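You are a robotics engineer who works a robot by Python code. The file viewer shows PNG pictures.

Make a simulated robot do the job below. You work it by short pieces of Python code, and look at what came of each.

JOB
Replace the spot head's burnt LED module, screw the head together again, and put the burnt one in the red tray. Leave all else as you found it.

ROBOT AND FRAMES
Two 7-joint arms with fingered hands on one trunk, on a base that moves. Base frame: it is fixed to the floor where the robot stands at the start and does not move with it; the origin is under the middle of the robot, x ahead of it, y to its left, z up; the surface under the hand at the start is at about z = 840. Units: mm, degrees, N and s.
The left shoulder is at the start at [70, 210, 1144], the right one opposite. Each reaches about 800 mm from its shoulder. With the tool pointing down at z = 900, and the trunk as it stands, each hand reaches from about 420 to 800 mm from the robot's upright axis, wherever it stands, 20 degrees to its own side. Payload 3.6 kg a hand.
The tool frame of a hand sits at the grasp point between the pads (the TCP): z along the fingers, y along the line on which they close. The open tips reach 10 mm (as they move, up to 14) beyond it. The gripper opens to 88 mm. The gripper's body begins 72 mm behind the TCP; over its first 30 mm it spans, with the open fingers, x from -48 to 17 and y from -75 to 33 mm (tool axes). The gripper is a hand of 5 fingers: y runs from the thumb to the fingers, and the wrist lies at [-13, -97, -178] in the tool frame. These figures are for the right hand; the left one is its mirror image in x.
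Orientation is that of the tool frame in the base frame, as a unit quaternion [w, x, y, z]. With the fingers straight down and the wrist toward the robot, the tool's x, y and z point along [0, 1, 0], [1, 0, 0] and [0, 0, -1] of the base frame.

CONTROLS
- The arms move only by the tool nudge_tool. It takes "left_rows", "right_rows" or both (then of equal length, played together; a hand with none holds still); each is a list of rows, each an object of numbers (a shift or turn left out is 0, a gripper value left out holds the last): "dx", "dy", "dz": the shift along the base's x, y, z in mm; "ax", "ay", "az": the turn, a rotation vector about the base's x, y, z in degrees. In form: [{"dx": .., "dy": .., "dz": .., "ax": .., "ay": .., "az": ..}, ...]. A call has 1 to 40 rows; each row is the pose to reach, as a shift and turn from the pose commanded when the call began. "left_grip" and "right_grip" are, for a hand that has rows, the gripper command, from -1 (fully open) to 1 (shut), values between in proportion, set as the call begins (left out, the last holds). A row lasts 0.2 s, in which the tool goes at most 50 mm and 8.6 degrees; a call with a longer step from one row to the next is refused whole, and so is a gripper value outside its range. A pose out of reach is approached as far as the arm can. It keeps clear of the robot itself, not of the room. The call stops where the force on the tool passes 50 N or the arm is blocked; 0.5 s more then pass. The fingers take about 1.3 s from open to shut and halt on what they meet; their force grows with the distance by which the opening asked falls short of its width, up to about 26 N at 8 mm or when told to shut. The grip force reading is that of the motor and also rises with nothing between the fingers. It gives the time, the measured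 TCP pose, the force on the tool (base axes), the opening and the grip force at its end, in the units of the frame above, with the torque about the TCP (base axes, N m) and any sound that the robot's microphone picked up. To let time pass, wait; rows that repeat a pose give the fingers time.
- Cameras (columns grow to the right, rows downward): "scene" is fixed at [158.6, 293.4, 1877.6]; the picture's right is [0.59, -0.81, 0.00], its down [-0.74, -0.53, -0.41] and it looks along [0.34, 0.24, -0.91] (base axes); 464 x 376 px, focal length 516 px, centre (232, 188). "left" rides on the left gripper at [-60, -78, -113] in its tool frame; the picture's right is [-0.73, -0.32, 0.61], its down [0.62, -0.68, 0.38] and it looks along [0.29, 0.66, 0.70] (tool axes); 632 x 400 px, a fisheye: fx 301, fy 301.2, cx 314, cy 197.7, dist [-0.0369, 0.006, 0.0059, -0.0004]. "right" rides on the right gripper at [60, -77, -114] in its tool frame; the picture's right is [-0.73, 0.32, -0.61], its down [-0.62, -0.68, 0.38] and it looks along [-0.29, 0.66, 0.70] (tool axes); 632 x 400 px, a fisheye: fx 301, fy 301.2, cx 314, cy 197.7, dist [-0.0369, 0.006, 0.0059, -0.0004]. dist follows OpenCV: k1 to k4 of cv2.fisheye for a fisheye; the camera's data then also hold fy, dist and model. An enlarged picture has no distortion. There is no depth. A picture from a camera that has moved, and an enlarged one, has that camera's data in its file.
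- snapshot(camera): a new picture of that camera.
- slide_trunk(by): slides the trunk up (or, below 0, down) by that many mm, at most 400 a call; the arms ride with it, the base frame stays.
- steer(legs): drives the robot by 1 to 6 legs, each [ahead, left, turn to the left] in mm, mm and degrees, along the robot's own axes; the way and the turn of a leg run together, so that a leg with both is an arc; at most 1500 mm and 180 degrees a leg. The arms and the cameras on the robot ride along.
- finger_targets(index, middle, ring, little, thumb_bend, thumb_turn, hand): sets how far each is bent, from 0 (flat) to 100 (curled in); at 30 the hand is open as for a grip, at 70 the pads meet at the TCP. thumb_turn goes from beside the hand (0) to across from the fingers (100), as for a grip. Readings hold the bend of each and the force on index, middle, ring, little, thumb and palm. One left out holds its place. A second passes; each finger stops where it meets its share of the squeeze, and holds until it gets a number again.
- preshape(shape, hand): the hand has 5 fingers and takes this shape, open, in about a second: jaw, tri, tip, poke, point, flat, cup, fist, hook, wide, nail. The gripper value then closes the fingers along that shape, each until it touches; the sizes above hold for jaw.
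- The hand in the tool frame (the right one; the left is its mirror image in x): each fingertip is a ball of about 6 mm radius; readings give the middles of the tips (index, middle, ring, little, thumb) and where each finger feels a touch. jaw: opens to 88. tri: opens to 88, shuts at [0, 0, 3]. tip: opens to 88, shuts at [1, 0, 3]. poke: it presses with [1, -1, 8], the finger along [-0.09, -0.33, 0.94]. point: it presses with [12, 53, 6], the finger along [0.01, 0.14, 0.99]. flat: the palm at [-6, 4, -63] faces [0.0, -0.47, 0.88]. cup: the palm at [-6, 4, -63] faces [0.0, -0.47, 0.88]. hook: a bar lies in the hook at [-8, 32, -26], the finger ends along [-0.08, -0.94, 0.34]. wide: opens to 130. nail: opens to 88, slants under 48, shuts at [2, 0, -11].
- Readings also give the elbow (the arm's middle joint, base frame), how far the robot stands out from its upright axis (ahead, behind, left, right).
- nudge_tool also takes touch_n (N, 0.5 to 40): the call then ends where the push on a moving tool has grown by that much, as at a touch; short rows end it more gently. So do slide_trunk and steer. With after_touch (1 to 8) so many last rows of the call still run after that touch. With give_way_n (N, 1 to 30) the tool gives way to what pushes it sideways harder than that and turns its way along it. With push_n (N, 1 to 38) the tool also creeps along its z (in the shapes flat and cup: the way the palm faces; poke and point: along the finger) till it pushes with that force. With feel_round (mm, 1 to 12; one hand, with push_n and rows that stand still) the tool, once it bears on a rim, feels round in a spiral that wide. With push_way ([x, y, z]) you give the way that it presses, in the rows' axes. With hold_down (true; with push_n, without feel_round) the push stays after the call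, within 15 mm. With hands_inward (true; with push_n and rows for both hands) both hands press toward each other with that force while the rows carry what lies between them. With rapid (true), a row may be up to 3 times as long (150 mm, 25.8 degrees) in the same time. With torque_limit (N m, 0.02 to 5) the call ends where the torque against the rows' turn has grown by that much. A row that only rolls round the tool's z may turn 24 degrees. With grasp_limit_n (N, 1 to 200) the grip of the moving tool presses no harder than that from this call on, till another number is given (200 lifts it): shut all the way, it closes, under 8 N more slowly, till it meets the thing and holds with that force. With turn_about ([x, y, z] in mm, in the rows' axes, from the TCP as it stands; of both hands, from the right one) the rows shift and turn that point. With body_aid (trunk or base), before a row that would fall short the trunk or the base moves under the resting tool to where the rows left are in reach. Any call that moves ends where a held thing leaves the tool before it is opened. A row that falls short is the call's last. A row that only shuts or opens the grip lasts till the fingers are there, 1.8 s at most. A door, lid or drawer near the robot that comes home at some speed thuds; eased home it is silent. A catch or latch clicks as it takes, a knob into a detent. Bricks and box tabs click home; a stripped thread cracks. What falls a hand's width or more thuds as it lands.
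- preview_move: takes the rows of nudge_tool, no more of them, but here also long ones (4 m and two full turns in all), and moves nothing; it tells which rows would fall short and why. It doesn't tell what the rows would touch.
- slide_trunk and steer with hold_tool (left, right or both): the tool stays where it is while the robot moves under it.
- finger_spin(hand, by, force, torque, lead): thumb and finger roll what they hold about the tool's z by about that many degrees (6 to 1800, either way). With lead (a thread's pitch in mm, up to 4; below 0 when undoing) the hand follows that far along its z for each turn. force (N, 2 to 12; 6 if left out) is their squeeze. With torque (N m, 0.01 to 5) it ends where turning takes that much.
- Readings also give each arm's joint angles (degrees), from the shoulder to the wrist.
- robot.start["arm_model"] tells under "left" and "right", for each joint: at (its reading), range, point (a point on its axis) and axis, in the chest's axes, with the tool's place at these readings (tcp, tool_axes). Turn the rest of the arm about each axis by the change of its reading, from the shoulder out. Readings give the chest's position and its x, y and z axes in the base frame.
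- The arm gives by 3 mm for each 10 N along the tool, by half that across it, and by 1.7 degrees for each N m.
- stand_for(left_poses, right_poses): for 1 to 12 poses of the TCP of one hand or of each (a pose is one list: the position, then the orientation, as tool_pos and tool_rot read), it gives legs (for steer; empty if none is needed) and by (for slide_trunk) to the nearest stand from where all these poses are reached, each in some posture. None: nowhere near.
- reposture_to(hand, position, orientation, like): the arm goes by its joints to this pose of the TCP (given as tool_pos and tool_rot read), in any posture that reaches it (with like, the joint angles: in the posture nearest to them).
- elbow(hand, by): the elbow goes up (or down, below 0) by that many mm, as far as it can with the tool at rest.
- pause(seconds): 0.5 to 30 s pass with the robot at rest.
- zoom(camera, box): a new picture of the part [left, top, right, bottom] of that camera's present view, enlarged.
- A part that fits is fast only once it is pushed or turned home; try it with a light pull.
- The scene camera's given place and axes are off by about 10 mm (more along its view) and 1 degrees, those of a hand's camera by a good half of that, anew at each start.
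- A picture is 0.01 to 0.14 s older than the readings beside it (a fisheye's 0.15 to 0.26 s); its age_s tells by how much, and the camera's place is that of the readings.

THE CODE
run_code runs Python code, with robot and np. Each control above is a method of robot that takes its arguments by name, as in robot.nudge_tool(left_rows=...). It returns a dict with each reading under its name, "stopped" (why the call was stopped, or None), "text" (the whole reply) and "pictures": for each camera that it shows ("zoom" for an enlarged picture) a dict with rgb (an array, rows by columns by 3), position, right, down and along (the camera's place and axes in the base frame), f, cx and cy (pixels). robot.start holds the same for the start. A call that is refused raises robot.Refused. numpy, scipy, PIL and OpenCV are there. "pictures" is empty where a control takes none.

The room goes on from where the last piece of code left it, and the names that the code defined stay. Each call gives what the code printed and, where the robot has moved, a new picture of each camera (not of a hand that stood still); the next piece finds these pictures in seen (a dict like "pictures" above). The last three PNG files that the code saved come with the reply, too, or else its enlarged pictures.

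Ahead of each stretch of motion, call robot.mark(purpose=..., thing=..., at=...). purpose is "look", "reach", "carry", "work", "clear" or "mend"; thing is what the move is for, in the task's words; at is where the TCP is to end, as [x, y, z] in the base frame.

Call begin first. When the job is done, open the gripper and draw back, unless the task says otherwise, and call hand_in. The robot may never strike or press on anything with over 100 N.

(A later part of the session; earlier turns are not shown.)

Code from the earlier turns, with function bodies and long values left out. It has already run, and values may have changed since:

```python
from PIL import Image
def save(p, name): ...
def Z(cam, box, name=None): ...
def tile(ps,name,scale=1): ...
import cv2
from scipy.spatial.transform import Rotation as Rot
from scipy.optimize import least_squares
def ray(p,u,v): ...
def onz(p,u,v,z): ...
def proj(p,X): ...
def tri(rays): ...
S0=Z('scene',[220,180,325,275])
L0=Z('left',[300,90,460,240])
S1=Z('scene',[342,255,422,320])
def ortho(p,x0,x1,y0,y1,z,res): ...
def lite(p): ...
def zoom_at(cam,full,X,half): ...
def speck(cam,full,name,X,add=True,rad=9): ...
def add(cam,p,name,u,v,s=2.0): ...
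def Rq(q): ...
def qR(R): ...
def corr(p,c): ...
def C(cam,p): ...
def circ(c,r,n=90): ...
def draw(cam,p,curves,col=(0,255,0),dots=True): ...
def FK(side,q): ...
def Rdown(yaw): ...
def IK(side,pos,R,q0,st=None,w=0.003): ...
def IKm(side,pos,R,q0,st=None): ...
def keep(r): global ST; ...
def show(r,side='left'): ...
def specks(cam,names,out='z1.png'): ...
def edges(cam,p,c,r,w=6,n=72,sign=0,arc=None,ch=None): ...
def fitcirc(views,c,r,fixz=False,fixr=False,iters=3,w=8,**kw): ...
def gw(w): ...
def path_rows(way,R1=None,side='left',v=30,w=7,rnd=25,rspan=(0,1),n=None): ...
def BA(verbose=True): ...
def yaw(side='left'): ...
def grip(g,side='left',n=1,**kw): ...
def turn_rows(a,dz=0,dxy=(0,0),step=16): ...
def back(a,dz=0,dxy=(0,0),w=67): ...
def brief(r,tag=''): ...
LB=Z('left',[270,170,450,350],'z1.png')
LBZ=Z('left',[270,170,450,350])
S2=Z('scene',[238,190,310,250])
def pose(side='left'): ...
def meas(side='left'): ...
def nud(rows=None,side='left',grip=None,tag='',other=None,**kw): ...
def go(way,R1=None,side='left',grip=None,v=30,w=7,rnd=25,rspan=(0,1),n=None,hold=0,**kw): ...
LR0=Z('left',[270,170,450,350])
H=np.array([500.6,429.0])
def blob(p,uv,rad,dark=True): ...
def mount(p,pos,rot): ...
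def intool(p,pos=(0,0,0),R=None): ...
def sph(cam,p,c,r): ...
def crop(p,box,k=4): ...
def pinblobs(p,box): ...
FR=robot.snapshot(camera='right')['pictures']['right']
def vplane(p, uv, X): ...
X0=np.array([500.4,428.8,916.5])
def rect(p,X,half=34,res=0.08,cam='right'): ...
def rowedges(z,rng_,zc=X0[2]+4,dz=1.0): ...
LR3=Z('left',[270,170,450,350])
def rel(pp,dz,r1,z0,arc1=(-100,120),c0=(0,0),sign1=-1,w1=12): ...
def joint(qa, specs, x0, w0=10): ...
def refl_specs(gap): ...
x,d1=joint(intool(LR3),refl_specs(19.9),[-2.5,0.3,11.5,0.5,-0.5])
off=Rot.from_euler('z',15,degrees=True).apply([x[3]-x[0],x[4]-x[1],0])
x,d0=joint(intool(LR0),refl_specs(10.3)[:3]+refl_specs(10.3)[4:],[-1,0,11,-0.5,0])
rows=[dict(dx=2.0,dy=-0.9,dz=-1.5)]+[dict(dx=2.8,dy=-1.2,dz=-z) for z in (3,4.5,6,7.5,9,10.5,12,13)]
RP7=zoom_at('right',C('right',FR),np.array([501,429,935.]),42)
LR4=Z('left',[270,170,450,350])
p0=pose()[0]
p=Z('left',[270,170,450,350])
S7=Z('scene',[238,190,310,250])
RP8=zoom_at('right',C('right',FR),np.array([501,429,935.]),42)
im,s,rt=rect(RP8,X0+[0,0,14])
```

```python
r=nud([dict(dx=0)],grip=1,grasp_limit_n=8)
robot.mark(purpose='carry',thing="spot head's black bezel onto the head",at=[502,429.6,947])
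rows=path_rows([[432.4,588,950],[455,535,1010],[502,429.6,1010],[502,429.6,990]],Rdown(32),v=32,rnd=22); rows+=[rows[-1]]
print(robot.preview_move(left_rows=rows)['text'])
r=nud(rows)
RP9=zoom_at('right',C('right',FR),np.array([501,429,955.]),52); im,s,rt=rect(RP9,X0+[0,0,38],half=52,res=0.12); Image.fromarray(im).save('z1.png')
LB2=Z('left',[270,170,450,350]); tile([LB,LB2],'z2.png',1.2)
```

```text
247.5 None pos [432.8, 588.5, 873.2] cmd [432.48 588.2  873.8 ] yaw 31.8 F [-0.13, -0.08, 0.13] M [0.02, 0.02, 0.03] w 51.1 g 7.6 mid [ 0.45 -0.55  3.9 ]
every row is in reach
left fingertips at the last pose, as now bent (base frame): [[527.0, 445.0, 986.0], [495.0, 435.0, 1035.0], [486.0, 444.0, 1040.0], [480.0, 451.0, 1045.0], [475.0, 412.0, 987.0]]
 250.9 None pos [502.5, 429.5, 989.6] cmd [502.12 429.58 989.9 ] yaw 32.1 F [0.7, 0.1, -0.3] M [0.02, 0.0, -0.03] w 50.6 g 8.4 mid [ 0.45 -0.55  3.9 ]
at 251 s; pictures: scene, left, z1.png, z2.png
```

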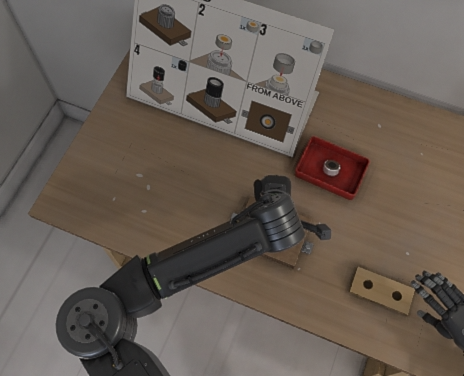

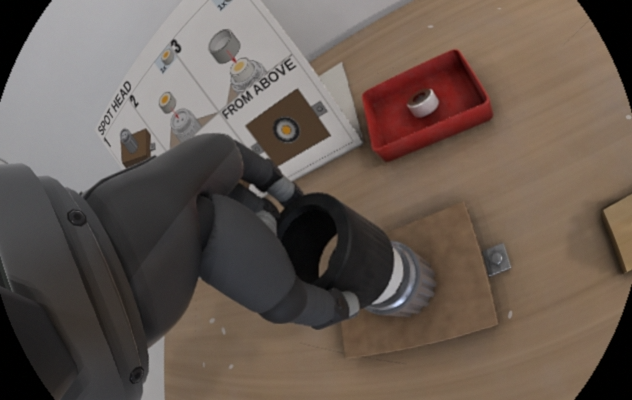

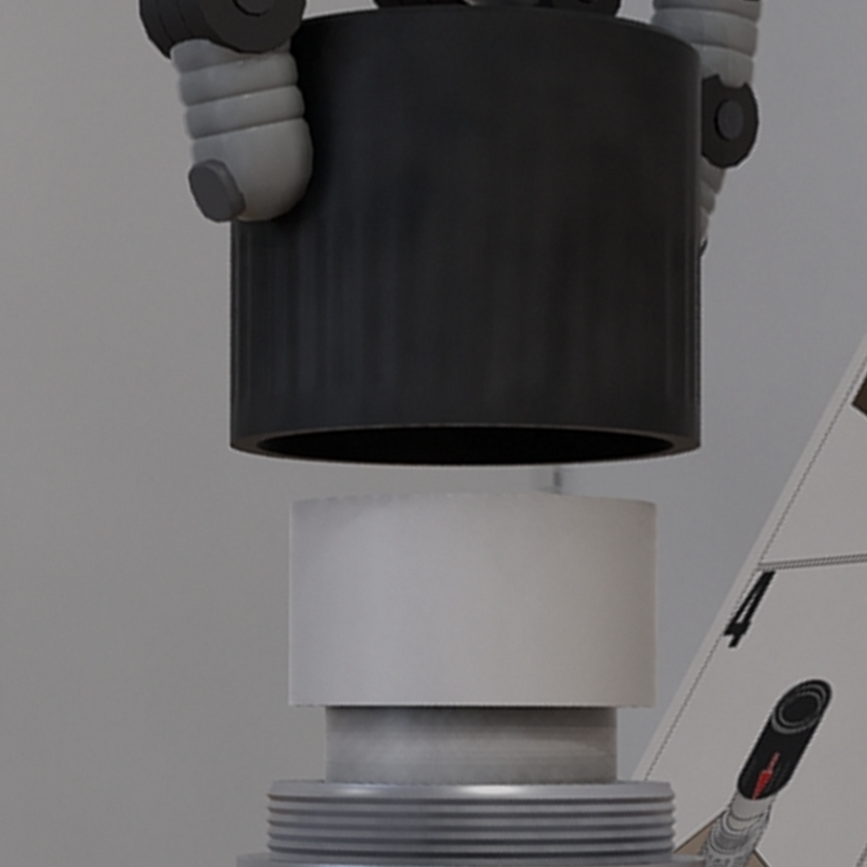

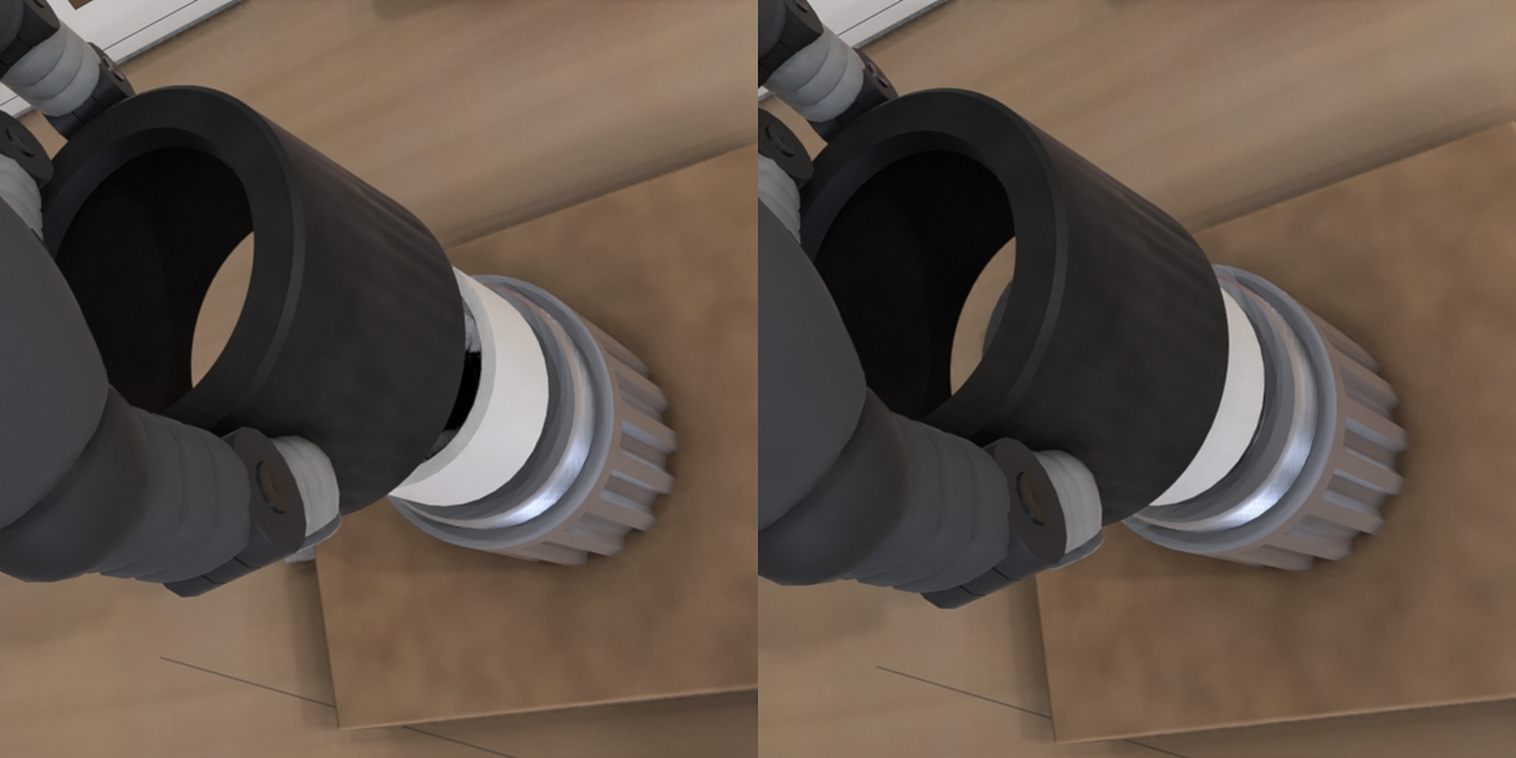

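```python
def bez_specs(dsh):
    return [(lambda x:np.array([x[0],x[1],x[2]]),28.2,(215,300),1),(lambda x:np.array([x[0],x[1],x[2]]),25.1,(20,75),-1),
    (lambda x:np.array([x[0],x[1],x[2]+45.7]),28.0,(-15,45),1),
    (lambda x:np.array([x[3],x[4],x[2]-dsh+18.3]),22.0,(200,290),-1),(lambda x:np.array([x[3],x[4],x[2]-dsh]),28.1,(190,320),-1)]
x,d1=joint(intool(LB2),bez_specs(49.5),[-0.5,0.3,-33,0,0]); off=Rot.from_euler('z',32,degrees=True).apply([x[3]-x[0],x[4]-x[1],0]); print('offset base',off,off@rt)
tile([d1],'z1.png',1.3)
```

```text
[ -1.61   0.03 -33.47  -0.3    0.21] med 0.066 [50, 50, 11, 49, 50]
offset base [1.02 0.85 0.  ] 0.8909907146688648
at 251 s; pictures: z1.png
```

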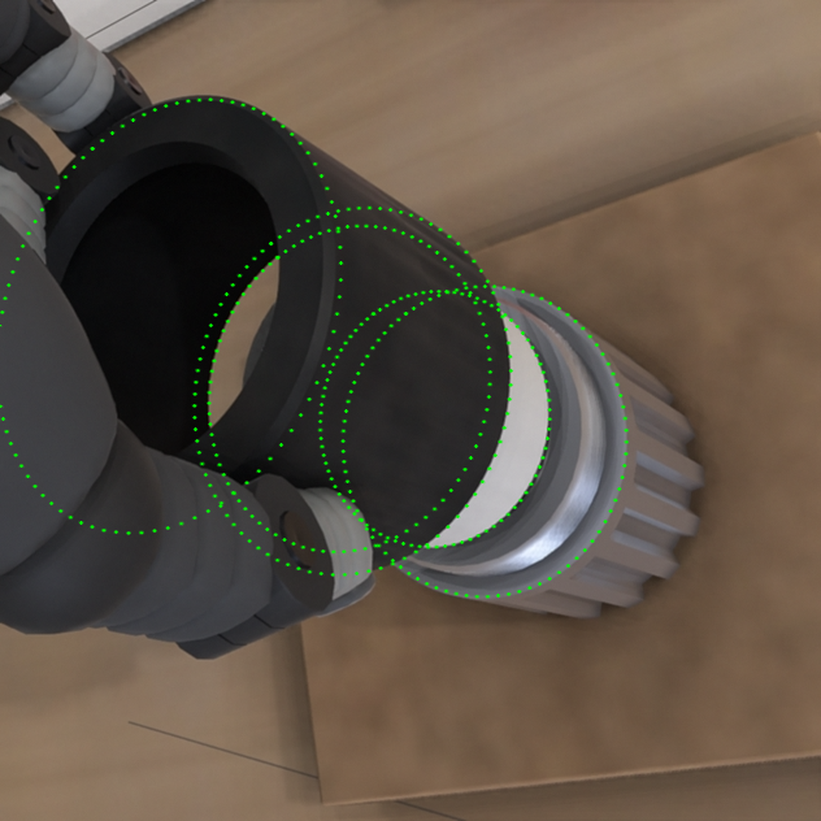

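```python
rows=[dict(dx=0.75,dy=0.4,dz=-z) for z in (3,8,13,18,23,28,33,37,39.5,41.5,43,44.5,46,47.5,49)]
r=nud(rows,touch_n=3)
def side(name='z1.png'):
    p=zoom_at('right',C('right',FR),np.array([501,429,932.]),42); im,s,rt=rect(p,X0+[0,0,14],half=38,res=0.09); 
    if name: Image.fromarray(im).save(name)
    return im
im=side()
```

```text
254.4 stopped in row 15 (left hand): the force on the tool changed by as much as was asked; the commanded pose now lies on the row's line, as far along as the tool got pos [502.0, 430.3, 945.0] cmd [502.6  430.05 944.91] yaw 32.1 F [1.5, 0.2, 0.3] M [0.04, -0.04, 0.05] w 49.1 g 8.2 mid [ 0.25 -1.4   2.25]
  >> stopped in row 15 (left hand): the force on the tool changed by as much as was asked; the commanded pose now lies on the row's line, as far along as the tool got
at 254 s; pictures: scene, left, z1.png
```

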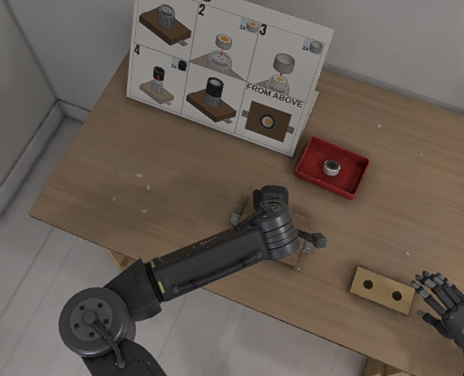

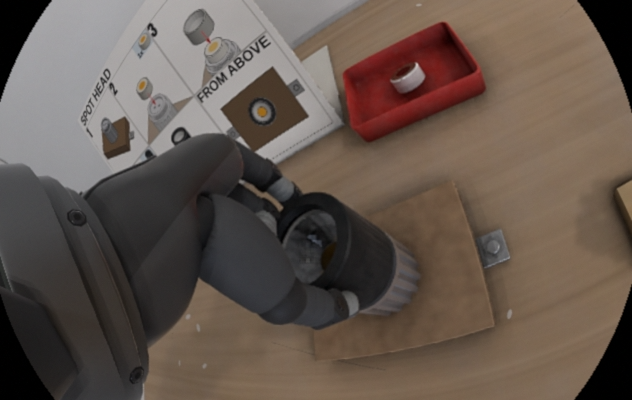

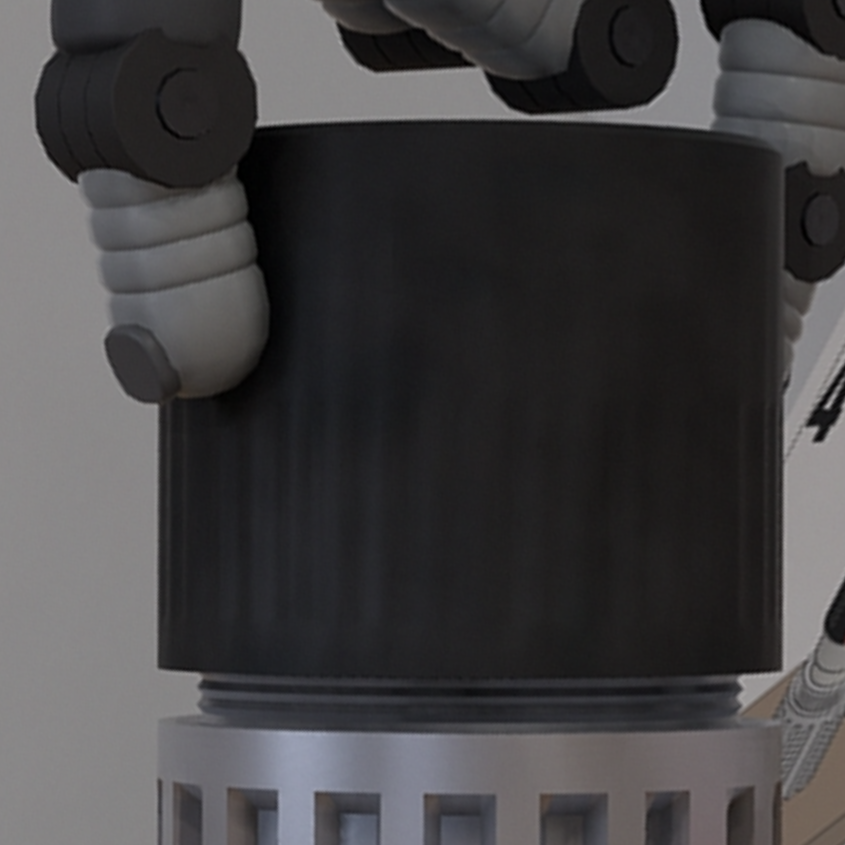

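```python
def gap(im):
    g=cv2.GaussianBlur(im.astype(float).mean(2),(0,0),1); out=[]
    for c in (275,460,660):
        pr=g[:,c-12:c+12].mean(1)
    # sides: end of the dark wall; reference: top of a flute
    for c0,c1 in ((168,186),(756,774)):
        pr=g[:,c0:c1].mean(1); i=600+np.argmax(np.gradient(pr)[600:740]); out.append(i)
    pr=g[:,440:480].mean(1); ref=770+np.argmin(np.gradient(pr)[770:815])
    return [round(float((ref-74-i)*0.09),2) for i in out]
print(gap(im))
robot.mark(purpose='work',thing="spot head's black bezel (screw on)",at=[502,429.6,941])
rows=[dict(dz=-1.5)]+[{**q,'dz':q['dz']-1.5} for q in turn_rows(-90,-0.8,(-0.6,-1.2))]; rows+=[rows[-1]]
r=nud(rows,torque_limit=0.2); im=side(); print(gap(im))
```

```text
[4.5, 4.23]
 256.6 None pos [502.5, 428.2, 943.9] cmd [502.   428.85 942.61] yaw -58.1 F [1.5, 1.4, 3.1] M [0.05, 0.02, 0.02] w 50.5 g 8.0 mid [-0.55 -1.4   2.9 ]
[4.05, 3.87]
at 257 s; pictures: scene, left, z1.png
```

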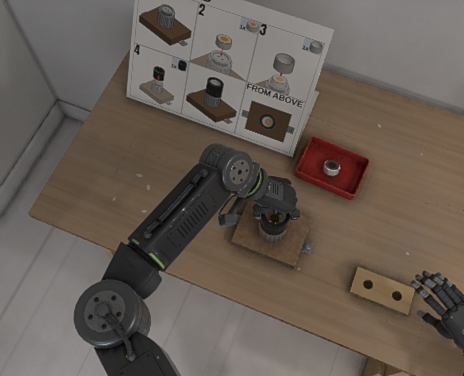

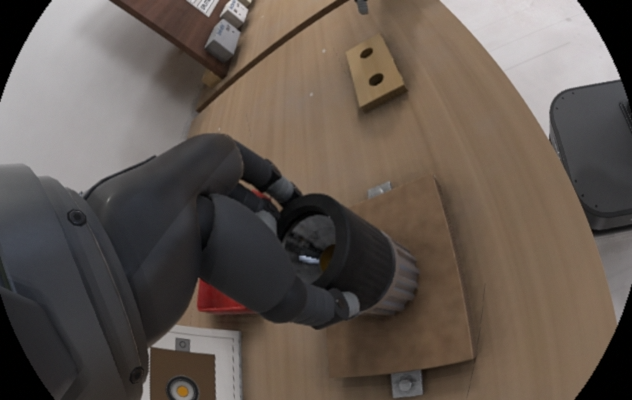

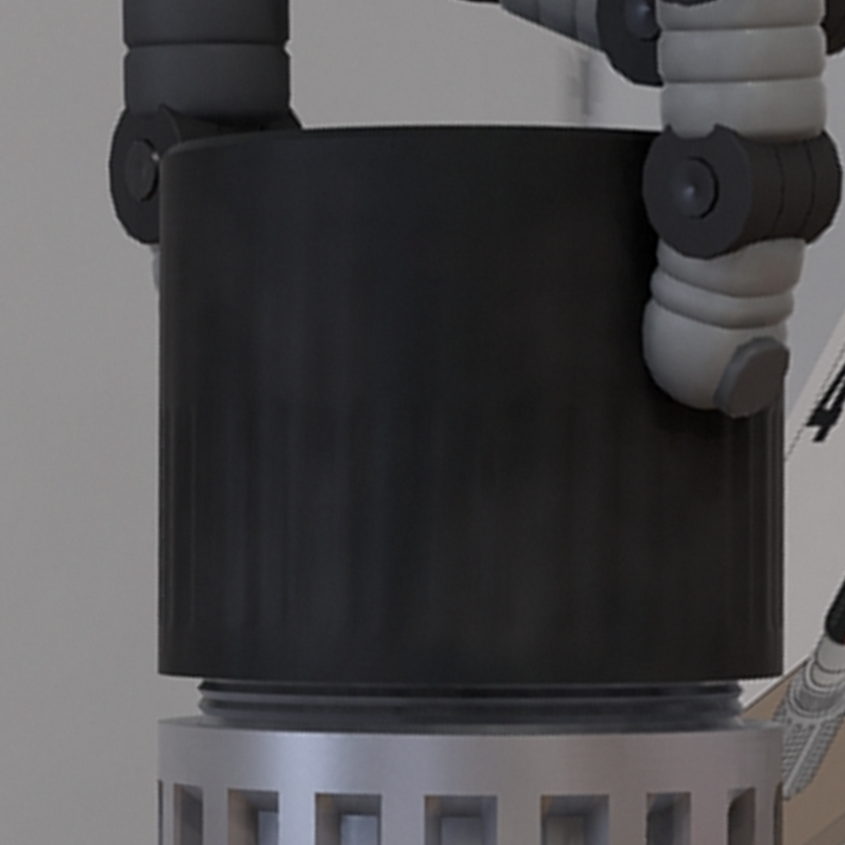

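```python
HC=np.array([502.3,429.6])
def stroke(zgrip,tl=0.2,gl=8,a=90,step=16):
    p,R=pose(); y0=np.degrees(np.arctan2(*R.apply([0,1,0])[1::-1]))
    nud([dict(dx=0)]+turn_rows(32-y0,zgrip-p[2],HC-p[:2],step=20),grip=gw(67),tag='back')
    nud([dict(dx=0)],grip=1,grasp_limit_n=gl,tag='grip')
    return nud(turn_rows(-a,-0.8,step=step),torque_limit=tl,tag='turn')
gp=np.mean(gap(im))
for k in range(9):
    r=stroke(940.3+gp); im=side(); g_=gap(im); print('gap',g_); 
    if r['stopped'] or np.mean(g_)>gp-0.1 or np.mean(g_)<0.75 or np.linalg.norm(r['left_ft_force'])>9: gp=np.mean(g_); break
    gp=np.mean(g_)
```

```text
back 259.9 None pos [503.4, 429.1, 944.7] cmd [502.57 429.48 944.37] yaw 32.3 F [0.1, 1.2, -0.1] M [0.01, -0.03, 0.02] w 66.7 g 0.1 mid [-0.45 -0.65  3.15]
grip 261.3 None pos [503.5, 429.0, 944.5] cmd [502.57 429.48 944.37] yaw 32.1 F [0.76, 0.33, 0.07] M [0.01, -0.01, -0.01] w 51.1 g 7.8 mid [-0.2   0.3   2.75]
turn 263.5 None pos [502.8, 429.5, 943.0] cmd [502.57 429.48 943.57] yaw -58.0 F [0.3, -1.0, 1.3] M [-0.01, 0.03, 0.03] w 50.7 g 8.0 mid [-0.25 -1.4   3.8 ]
gap [3.69, 3.51]
back 266.5 None pos [502.0, 429.2, 944.4] cmd [502.3 429.6 943.9] yaw 31.8 F [0.0, -0.5, 1.5] M [0.01, 0.02, 0.0] w 68.9 g 0.0 mid [-0.05 -1.45  2.9 ]
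grip 268.1 None pos [502.5, 430.2, 944.5] cmd [502.35 429.75 944.05] yaw 31.9 F [0.19, -0.27, -0.01] M [-0.02, 0.01, -0.03] w 52.9 g 8.2 mid [-0.4   0.05  3.05]
turn 270.2 None pos [502.7, 429.9, 943.8] cmd [502.35 429.75 943.25] yaw -58.2 F [0.1, 2.4, 1.5] M [0.07, 0.01, 0.04] w 49.9 g 8.0 mid [-0.15 -0.2   2.95]
gap [3.33, 3.15]
back 273.1 None pos [501.2, 429.4, 944.8] cmd [502.02 429.55 943.86] yaw 32.3 F [-0.8, -0.9, -0.2] M [0.03, 0.01, -0.01] w 67.0 g 0.0 mid [ 0.15 -0.85  3.1 ]
grip 274.9 None pos [501.6, 429.4, 944.4] cmd [501.92 429.51 943.99] yaw 32.1 F [0.6, 0.29, -0.01] M [0.02, 0.02, -0.03] w 50.1 g 7.8 mid [-0.05 -0.15  2.95]
turn 277.0 None pos [502.3, 429.9, 943.9] cmd [501.92 429.51 943.19] yaw -58.0 F [1.3, 0.1, 1.2] M [0.01, -0.02, 0.03] w 49.6 g 8.1 mid [ 0.9  -0.3   3.35]
gap [2.88, 2.7]
back 280.0 None pos [502.6, 429.5, 943.5] cmd [502.38 429.58 943.19] yaw 31.8 F [0.8, -1.0, -0.3] M [-0.02, 0.0, 0.02] w 67.7 g 0.2 mid [-0.35 -0.1   2.8 ]
grip 281.4 None pos [502.3, 429.7, 943.5] cmd [502.36 429.61 943.27] yaw 31.9 F [0.19, 0.14, -0.23] M [0.02, -0.01, 0.0] w 52.3 g 8.0 mid [0.1  1.15 3.05]
turn 283.5 None pos [502.1, 429.4, 942.8] cmd [502.36 429.61 942.47] yaw -58.1 F [-2.1, 0.3, 2.3] M [0.03, 0.05, 0.04] w 51.9 g 8.3 mid [ 0.75 -0.65  3.7 ]
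gap [2.52, 2.34]
back 286.5 None pos [501.7, 429.7, 942.8] cmd [502.15 429.62 942.75] yaw 32.0 F [-0.4, -0.3, 0.0] M [0.02, -0.03, -0.02] w 69.1 g 0.0 mid [-0.1  -0.45  3.1 ]
grip 288.1 None pos [501.7, 430.0, 942.7] cmd [502.04 429.72 942.74] yaw 32.0 F [0.11, 0.36, 0.03] M [-0.02, -0.01, -0.02] w 51.5 g 7.7 mid [0.3 0.6 3. ]
turn 290.2 None pos [502.4, 429.4, 941.1] cmd [502.04 429.72 941.94] yaw -58.1 F [-0.7, 1.8, 0.4] M [0.04, 0.02, 0.04] w 50.0 g 7.8 mid [ 0.   -0.55  3.35]
gap [2.16, 1.98]
back 293.1 None pos [502.6, 429.0, 942.4] cmd [502.38 429.45 942.38] yaw 31.7 F [0.2, 0.0, 0.0] M [-0.02, -0.02, 0.02] w 67.7 g 0.0 mid [-0.25  0.3   2.8 ]
grip 294.9 None pos [502.4, 429.2, 942.1] cmd [502.38 429.39 942.31] yaw 31.7 F [0.47, 0.64, 0.01] M [0.03, -0.02, 0.05] w 50.0 g 8.3 mid [ 0.05 -0.5   2.6 ]
turn 297.6 None pos [502.2, 429.3, 940.4] cmd [502.38 429.39 941.51] yaw -57.8 F [-1.2, -1.7, 1.0] M [0.03, 0.0, 0.02] w 49.4 g 8.6 mid [-0.2 -1.2  2.4]
gap [1.8, 1.62]
back 300.5 None pos [502.3, 429.8, 940.4] cmd [502.3  429.65 941.61] yaw 32.0 F [0.7, 0.1, 0.2] M [0.02, 0.04, -0.03] w 67.5 g 0.1 mid [-0.4 -0.9  3. ]
grip 302.1 None pos [502.2, 429.8, 940.1] cmd [502.27 429.69 941.23] yaw 32.1 F [0.02, -0.2, 0.08] M [0.01, -0.01, 0.03] w 50.7 g 7.4 mid [-0.2 -0.4  3.9]
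turn 304.2 None pos [502.2, 429.6, 940.1] cmd [502.26 429.67 940.35] yaw -58.0 F [0.3, 0.2, 0.5] M [0.02, -0.01, -0.02] w 50.1 g 7.7 mid [-0.4  0.2  3. ]
gap [1.44, 1.17]
back 307.3 None pos [503.3, 429.6, 942.4] cmd [502.55 429.6  941.8 ] yaw 32.1 F [0.4, -0.5, -0.5] M [-0.02, 0.04, 0.01] w 67.8 g 0.1 mid [ 0.2  -0.4   3.25]
grip 309.5 None pos [503.0, 429.5, 942.0] cmd [502.55 429.6  941.8 ] yaw 32.1 F [0.55, 0.44, 0.16] M [0.0, -0.03, 0.05] w 50.4 g 7.7 mid [-0.3  -0.1   2.55]
turn 311.6 None pos [502.5, 429.4, 942.0] cmd [502.54 429.55 941.25] yaw -58.0 F [0.8, 0.7, 0.0] M [0.04, 0.02, 0.03] w 49.2 g 7.9 mid [ 0.15 -1.65  2.75]
gap [0.99, 0.81]
back 314.5 None pos [502.4, 429.5, 941.6] cmd [502.32 429.58 941.3 ] yaw 31.8 F [-0.8, -0.3, 0.2] M [-0.01, -0.01, 0.03] w 68.4 g 0.0 mid [ 0.3 -0.4  3.3]
grip 316.1 None pos [502.4, 429.6, 941.5] cmd [502.34 429.58 941.35] yaw 31.8 F [0.25, 0.19, -0.14] M [-0.02, 0.02, -0.01] w 50.0 g 7.8 mid [0.15 0.5  2.8 ]
turn 318.2 None pos [501.7, 430.2, 942.0] cmd [502.34 429.58 940.55] yaw -58.0 F [-1.4, 2.1, 0.3] M [0.04, 0.06, 0.06] w 49.9 g 7.6 mid [-0.1 -0.5  3.1]
gap [0.63, 0.45]
at 318 s; pictures: scene, left, z1.png
```

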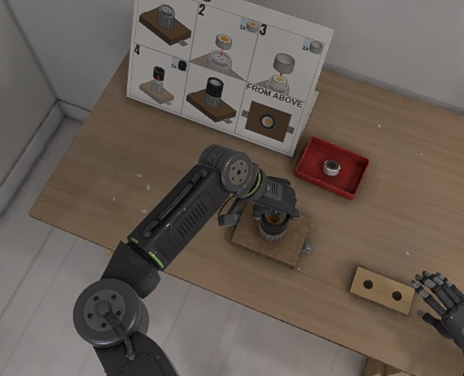

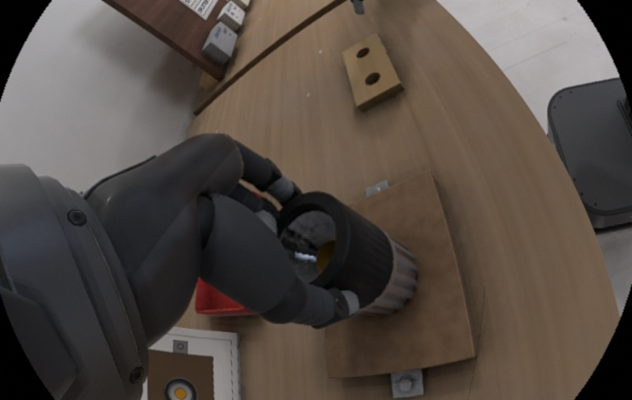

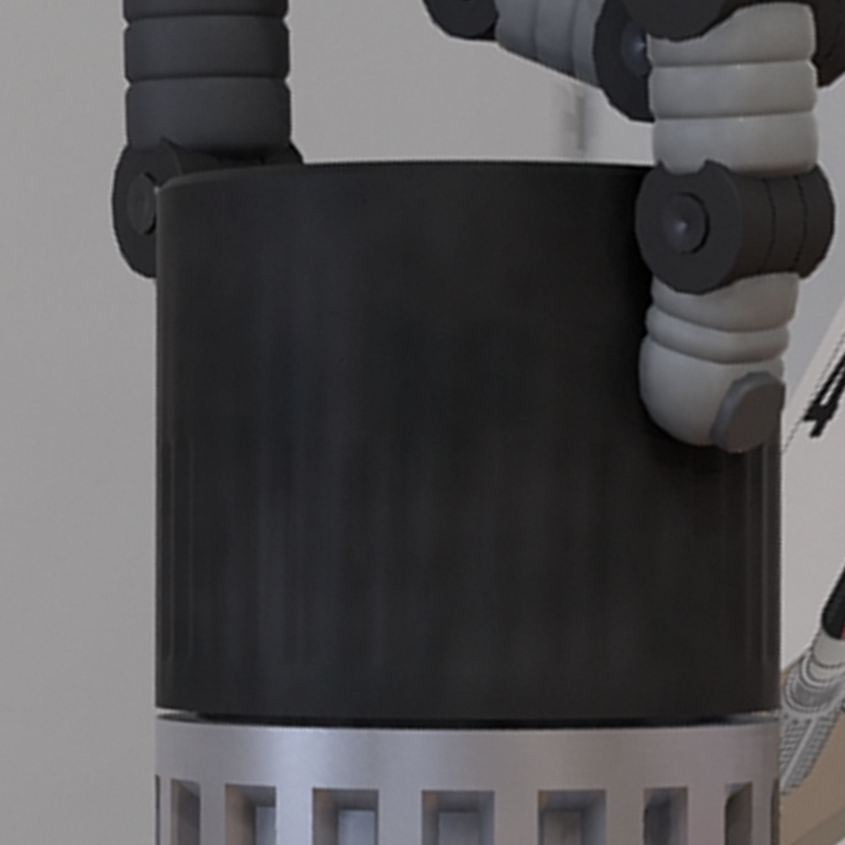

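```python
for k in range(2):
    r=stroke(940.8,tl=0.35,gl=15,step=10 if k==0 else 7); im=side(); print('gap',gap(im), r['left_fingertips'][0], r['left_fingertips'][4])
    if r['stopped'] or abs(r['left_moment'][2])>0.15: break
```

```text
back 321.2 None pos [501.8, 430.3, 942.2] cmd [502.18 429.78 941.15] yaw 31.9 F [-0.3, 0.9, 0.4] M [-0.01, -0.01, 0.02] w 67.8 g 0.2 mid [ 0.3  -0.15  3.25]
grip 322.8 None pos [501.9, 430.4, 941.7] cmd [502.11 429.93 941.29] yaw 31.9 F [0.34, 0.16, -0.13] M [0.0, -0.01, -0.02] w 47.3 g 15.0 mid [ 0.25 -0.3   2.65]
turn 325.9 None pos [501.4, 430.0, 940.5] cmd [502.11 429.93 940.49] yaw -58.0 F [-1.8, -1.0, 0.1] M [0.0, 0.01, 0.04] w 46.6 g 14.7 mid [-0.25 -0.85  2.7 ]
gap [-0.45, -0.54] [0.0, 30.1, 3.0] [-0.5, -31.8, 2.4]
back 328.8 None pos [503.7, 429.5, 940.4] cmd [502.65 429.58 940.7 ] yaw 31.9 F [-0.6, -1.0, -0.7] M [-0.03, 0.0, 0.01] w 67.3 g 0.0 mid [-0.45 -0.8   3.1 ]
grip 330.6 None pos [503.4, 429.2, 940.3] cmd [502.84 429.48 940.6 ] yaw 31.9 F [0.49, 0.26, 0.01] M [0.01, 0.03, -0.01] w 47.8 g 14.6 mid [ 0.7 -0.1  3. ]
turn 335.5 None pos [501.1, 428.7, 940.9] cmd [502.4  429.29 940.07] yaw -57.3 F [0.6, 0.6, 1.1] M [0.05, 0.04, 0.28] w 47.1 g 14.8 mid [ 0.85 -1.15  3.05]
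gap [-0.27, -0.63] [1.6, 30.3, 3.2] [0.1, -32.6, 2.9]
at 336 s; pictures: scene, z1.png
```

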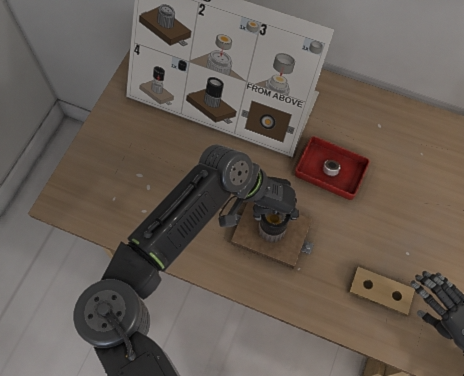

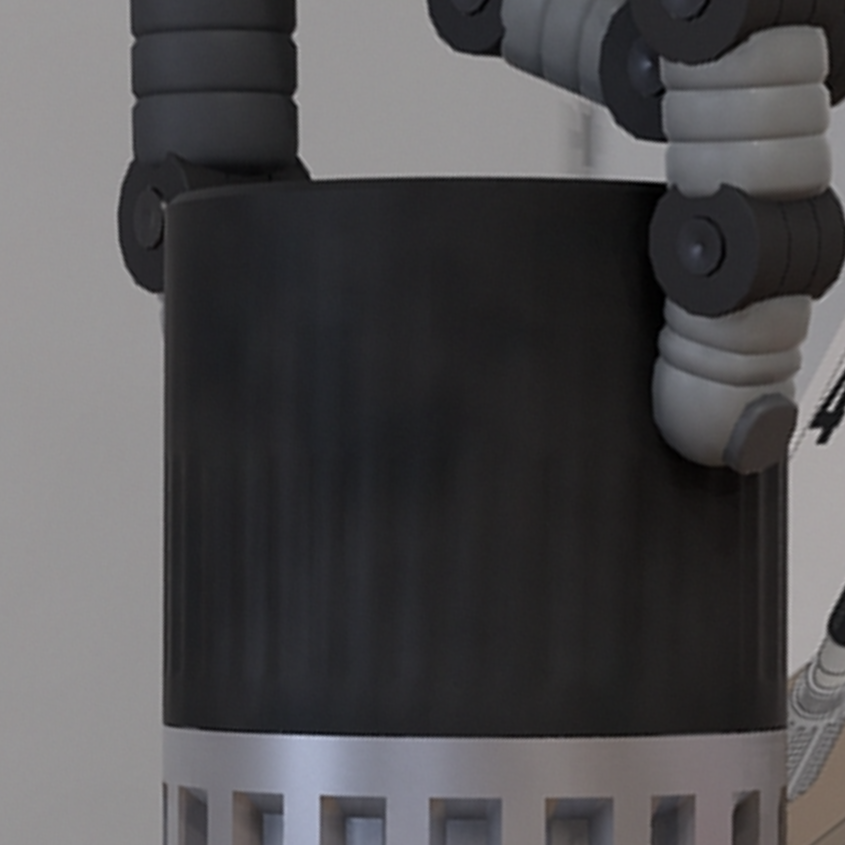

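```python
rows=[dict(az=-a) for a in (1.5,3,4.5,6,7.5,9)]
print(robot.preview_move(left_rows=rows)['text'])
a0=Z('left',[330,200,420,290])
r=nud(rows,torque_limit=0.22); print(r['left_fingertips'][0], r['left_fingertips'][4], r['left_joint angles'])
im2=side(None); Image.fromarray(np.hstack([im,im2])).save('z1.png')
```

```text
every row is in reach
left fingertips at the last pose, as now bent (base frame): [[515.0, 402.0, 936.0], [508.0, 434.0, 988.0], [520.0, 441.0, 994.0], [529.0, 445.0, 999.0], [489.0, 458.0, 936.0]]
 337.6 stopped in row 6 (left hand): the torque grew by the amount asked; the commanded pose is now the measured one pos [503.3, 430.0, 940.2] cmd [502.63 429.45 940.1 ] yaw -64.3 F [-0.1, 0.5, 0.1] M [0.0, -0.02, 0.53] w 46.8 g 15.0 mid [ 0.1  -1.15  2.95]
  >> stopped in row 6 (left hand): the torque grew by the amount asked; the commanded pose is now the measured one
[0.1, 30.3, 3.0] [0.1, -32.6, 2.9] [69.3, 74.0, -67.7, 76.3, 117.8, -74.9, -67.6]
at 338 s; pictures: scene, left, z1.png
```

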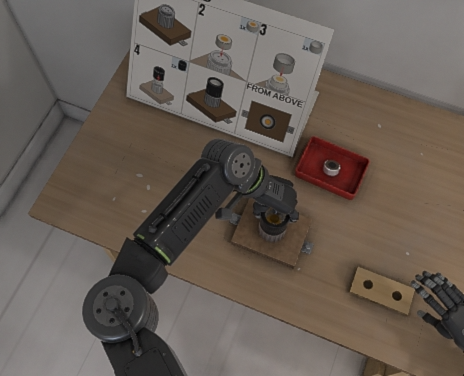

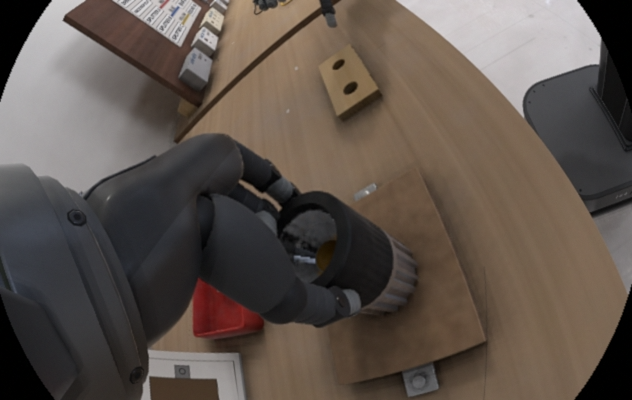

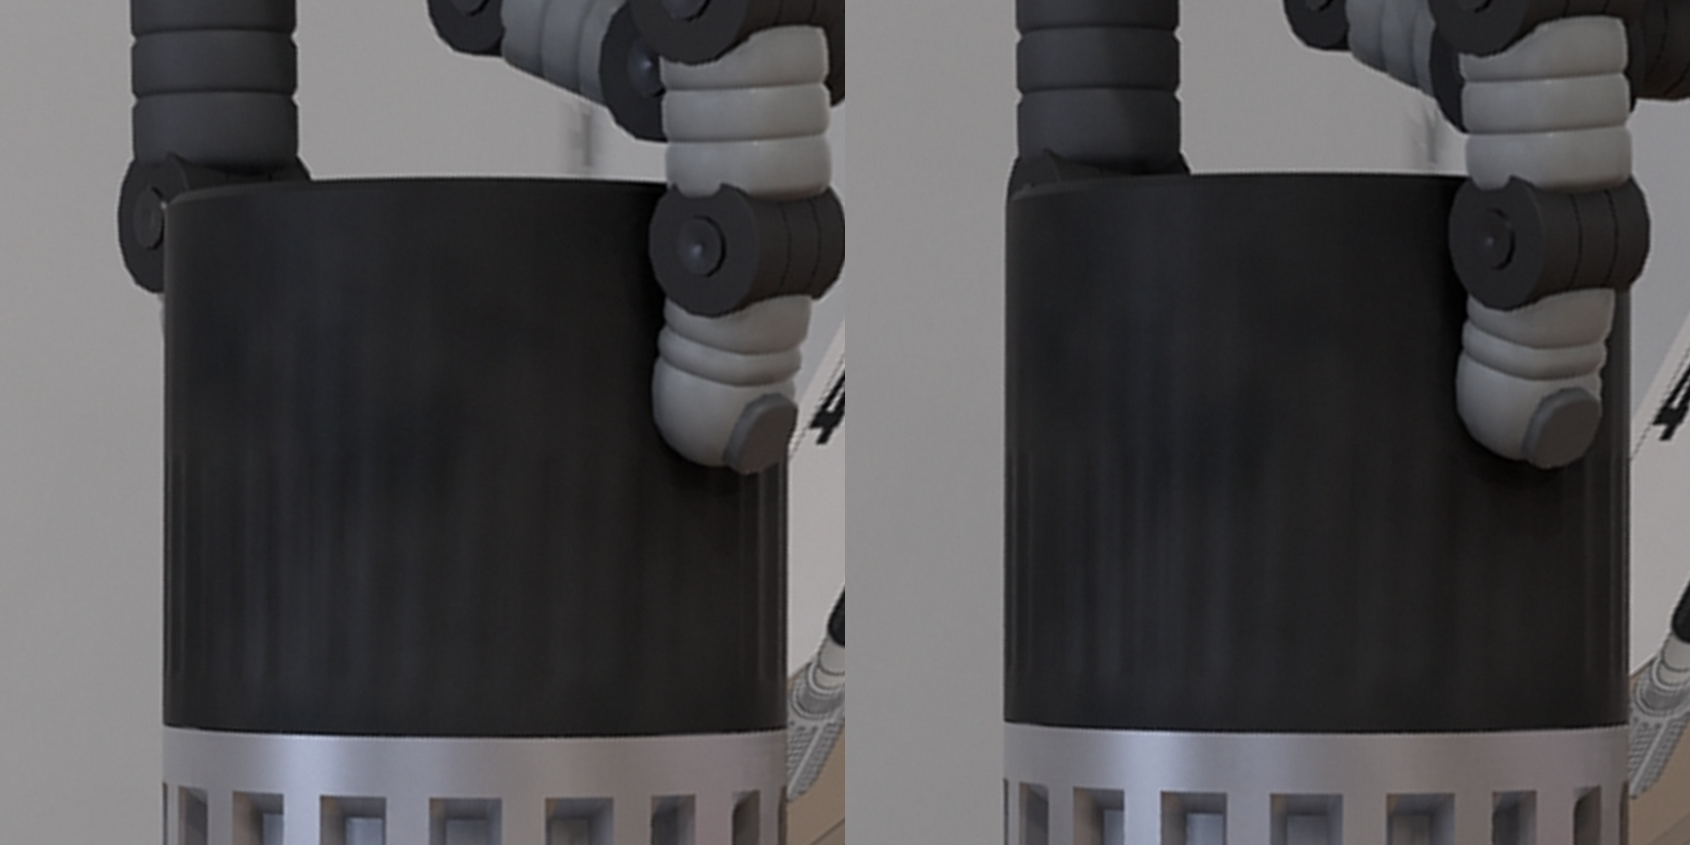

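```python
robot.mark(purpose='clear',thing="spot head",at=[410,470,1050])
r=nud([dict(dx=0)],grip=-1.0)
p0=pose()[0]
rl=path_rows([[p0[0],p0[1],1005],[410,470,1050]],Rdown(-30),v=30,rnd=25,rspan=(0.25,1))
rr=path_rows([[505,50,1020]],None,side='right',n=len(rl))
pv=robot.preview_move(left_rows=rl,right_rows=rr); print(pv['text'])
if 'fall short' not in pv['text']:
    r=nud(rl,other=rr)
    a=Z('scene',[220,180,325,275]); b=Z('scene',[290,125,380,205]); tile([S0,a,b],'z1.png',1.3)
    FL=robot.snapshot(camera='left')['pictures']['left']; c=zoom_at('left',C('left',FL),np.array([501,429,915.]),70); tile([L0,c],'z2.png',1.2)
    d=Z('scene',[342,255,422,320]); tile([S1,d],'z3.png',1.3)
```

```text
342.7 None pos [502.2, 430.2, 939.7] cmd [502.52 429.63 940.  ] yaw -65.3 F [0.07, 0.18, 0.01] M [0.02, 0.03, 0.01] w 83.2 g 0.1 mid [-0.05 -0.85  1.45]
every row is in reach
left fingertips at the last pose, as now bent (base frame): [[452.0, 445.0, 1048.0], [411.0, 477.0, 1090.0], [416.0, 491.0, 1097.0], [421.0, 499.0, 1102.0], [366.0, 496.0, 1049.0]]
right fingertips at the last pose, as now bent (base frame): [[506.0, 76.0, 1062.0], [520.0, 74.0, 1062.0], [532.0, 68.0, 1064.0], [541.0, 50.0, 1070.0], [498.0, 26.0, 977.0]]
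 345.1 None pos [409.4, 469.6, 1049.9] cmd [ 409.85  469.9  1049.97] yaw -30.5 F [0.5, 0.0, -0.7] M [0.03, -0.04, -0.03] w 83.2 g 0.0 mid [-0.2  -0.65  1.25]
at 345 s; pictures: scene, right, left, z1.png, z2.png, z3.png
```

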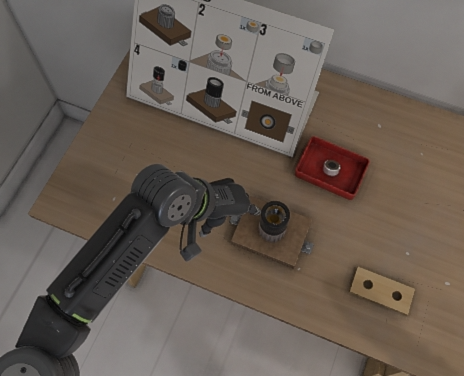

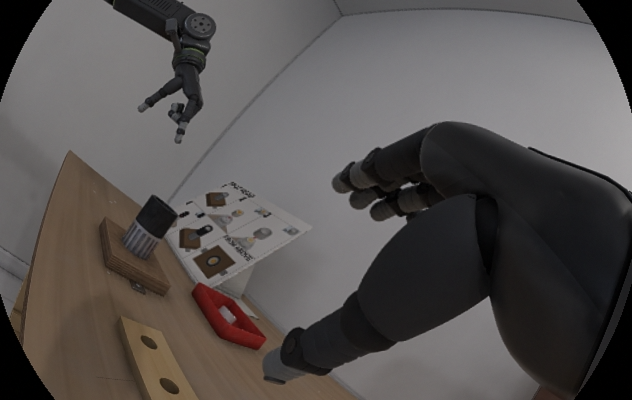

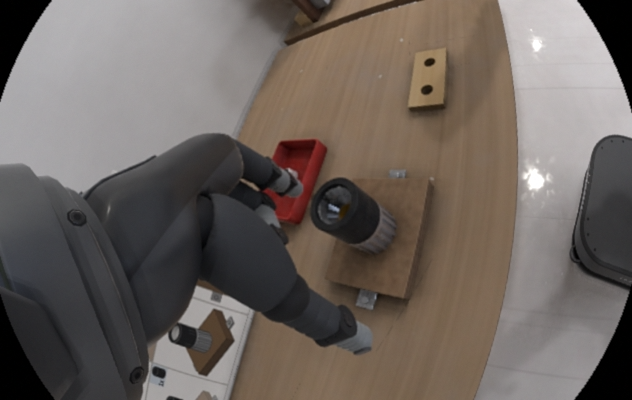

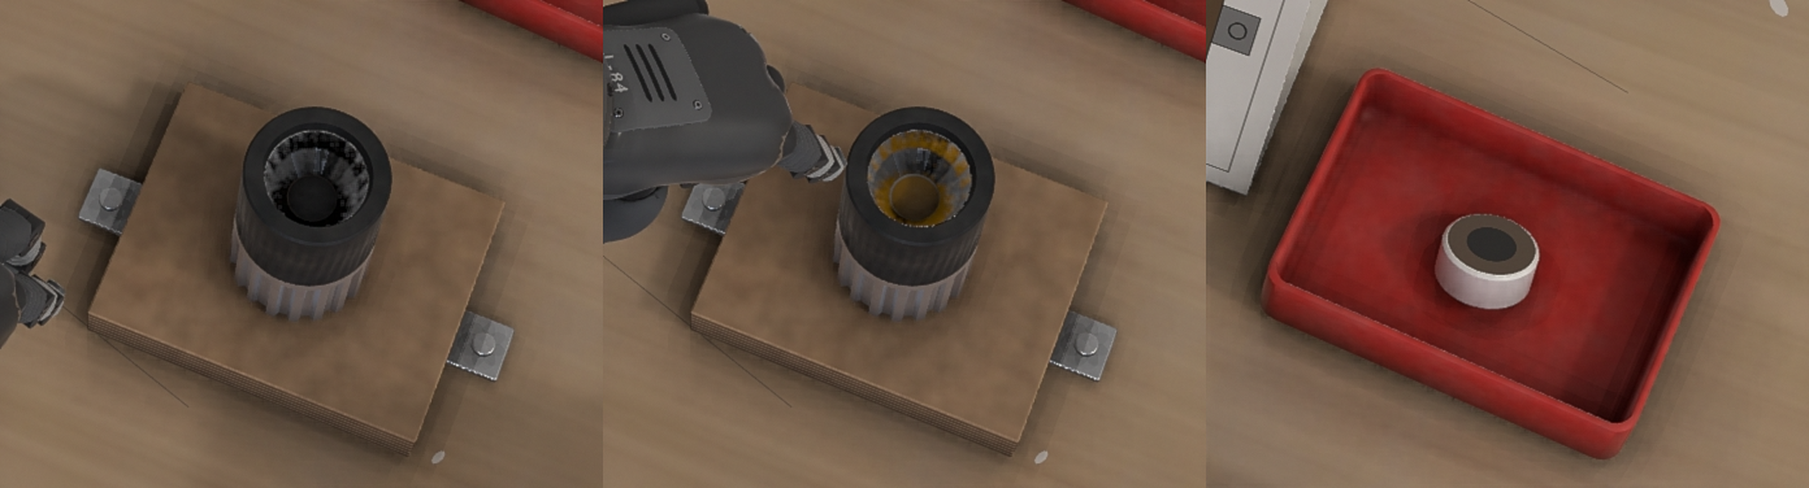

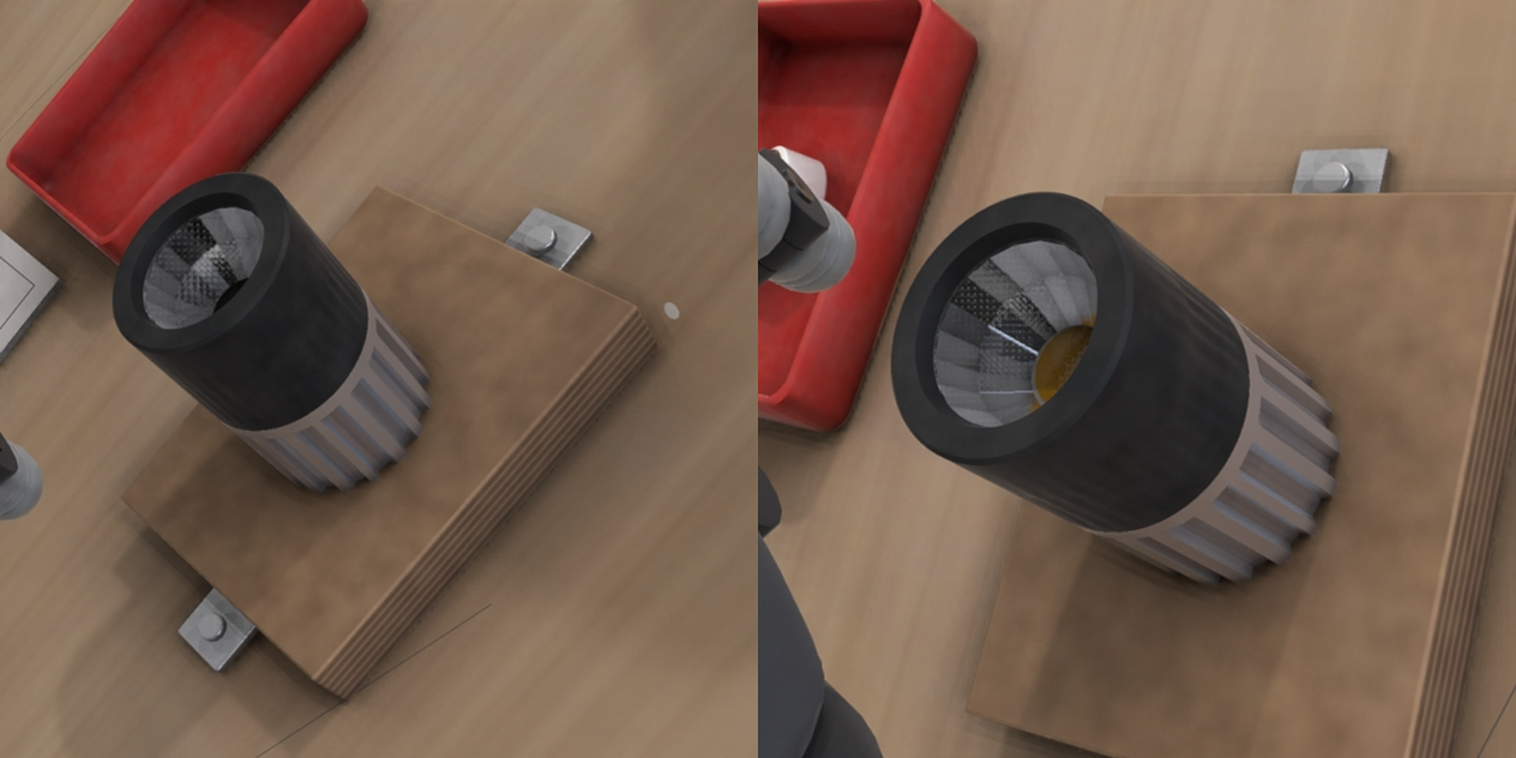

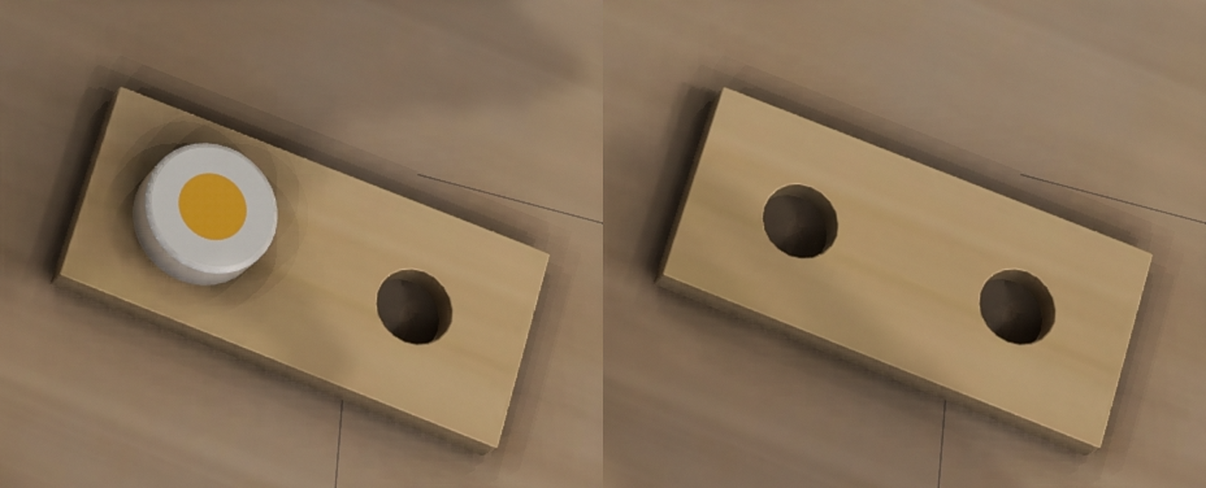

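Request:
hand_in()

```text
Handed in.
```

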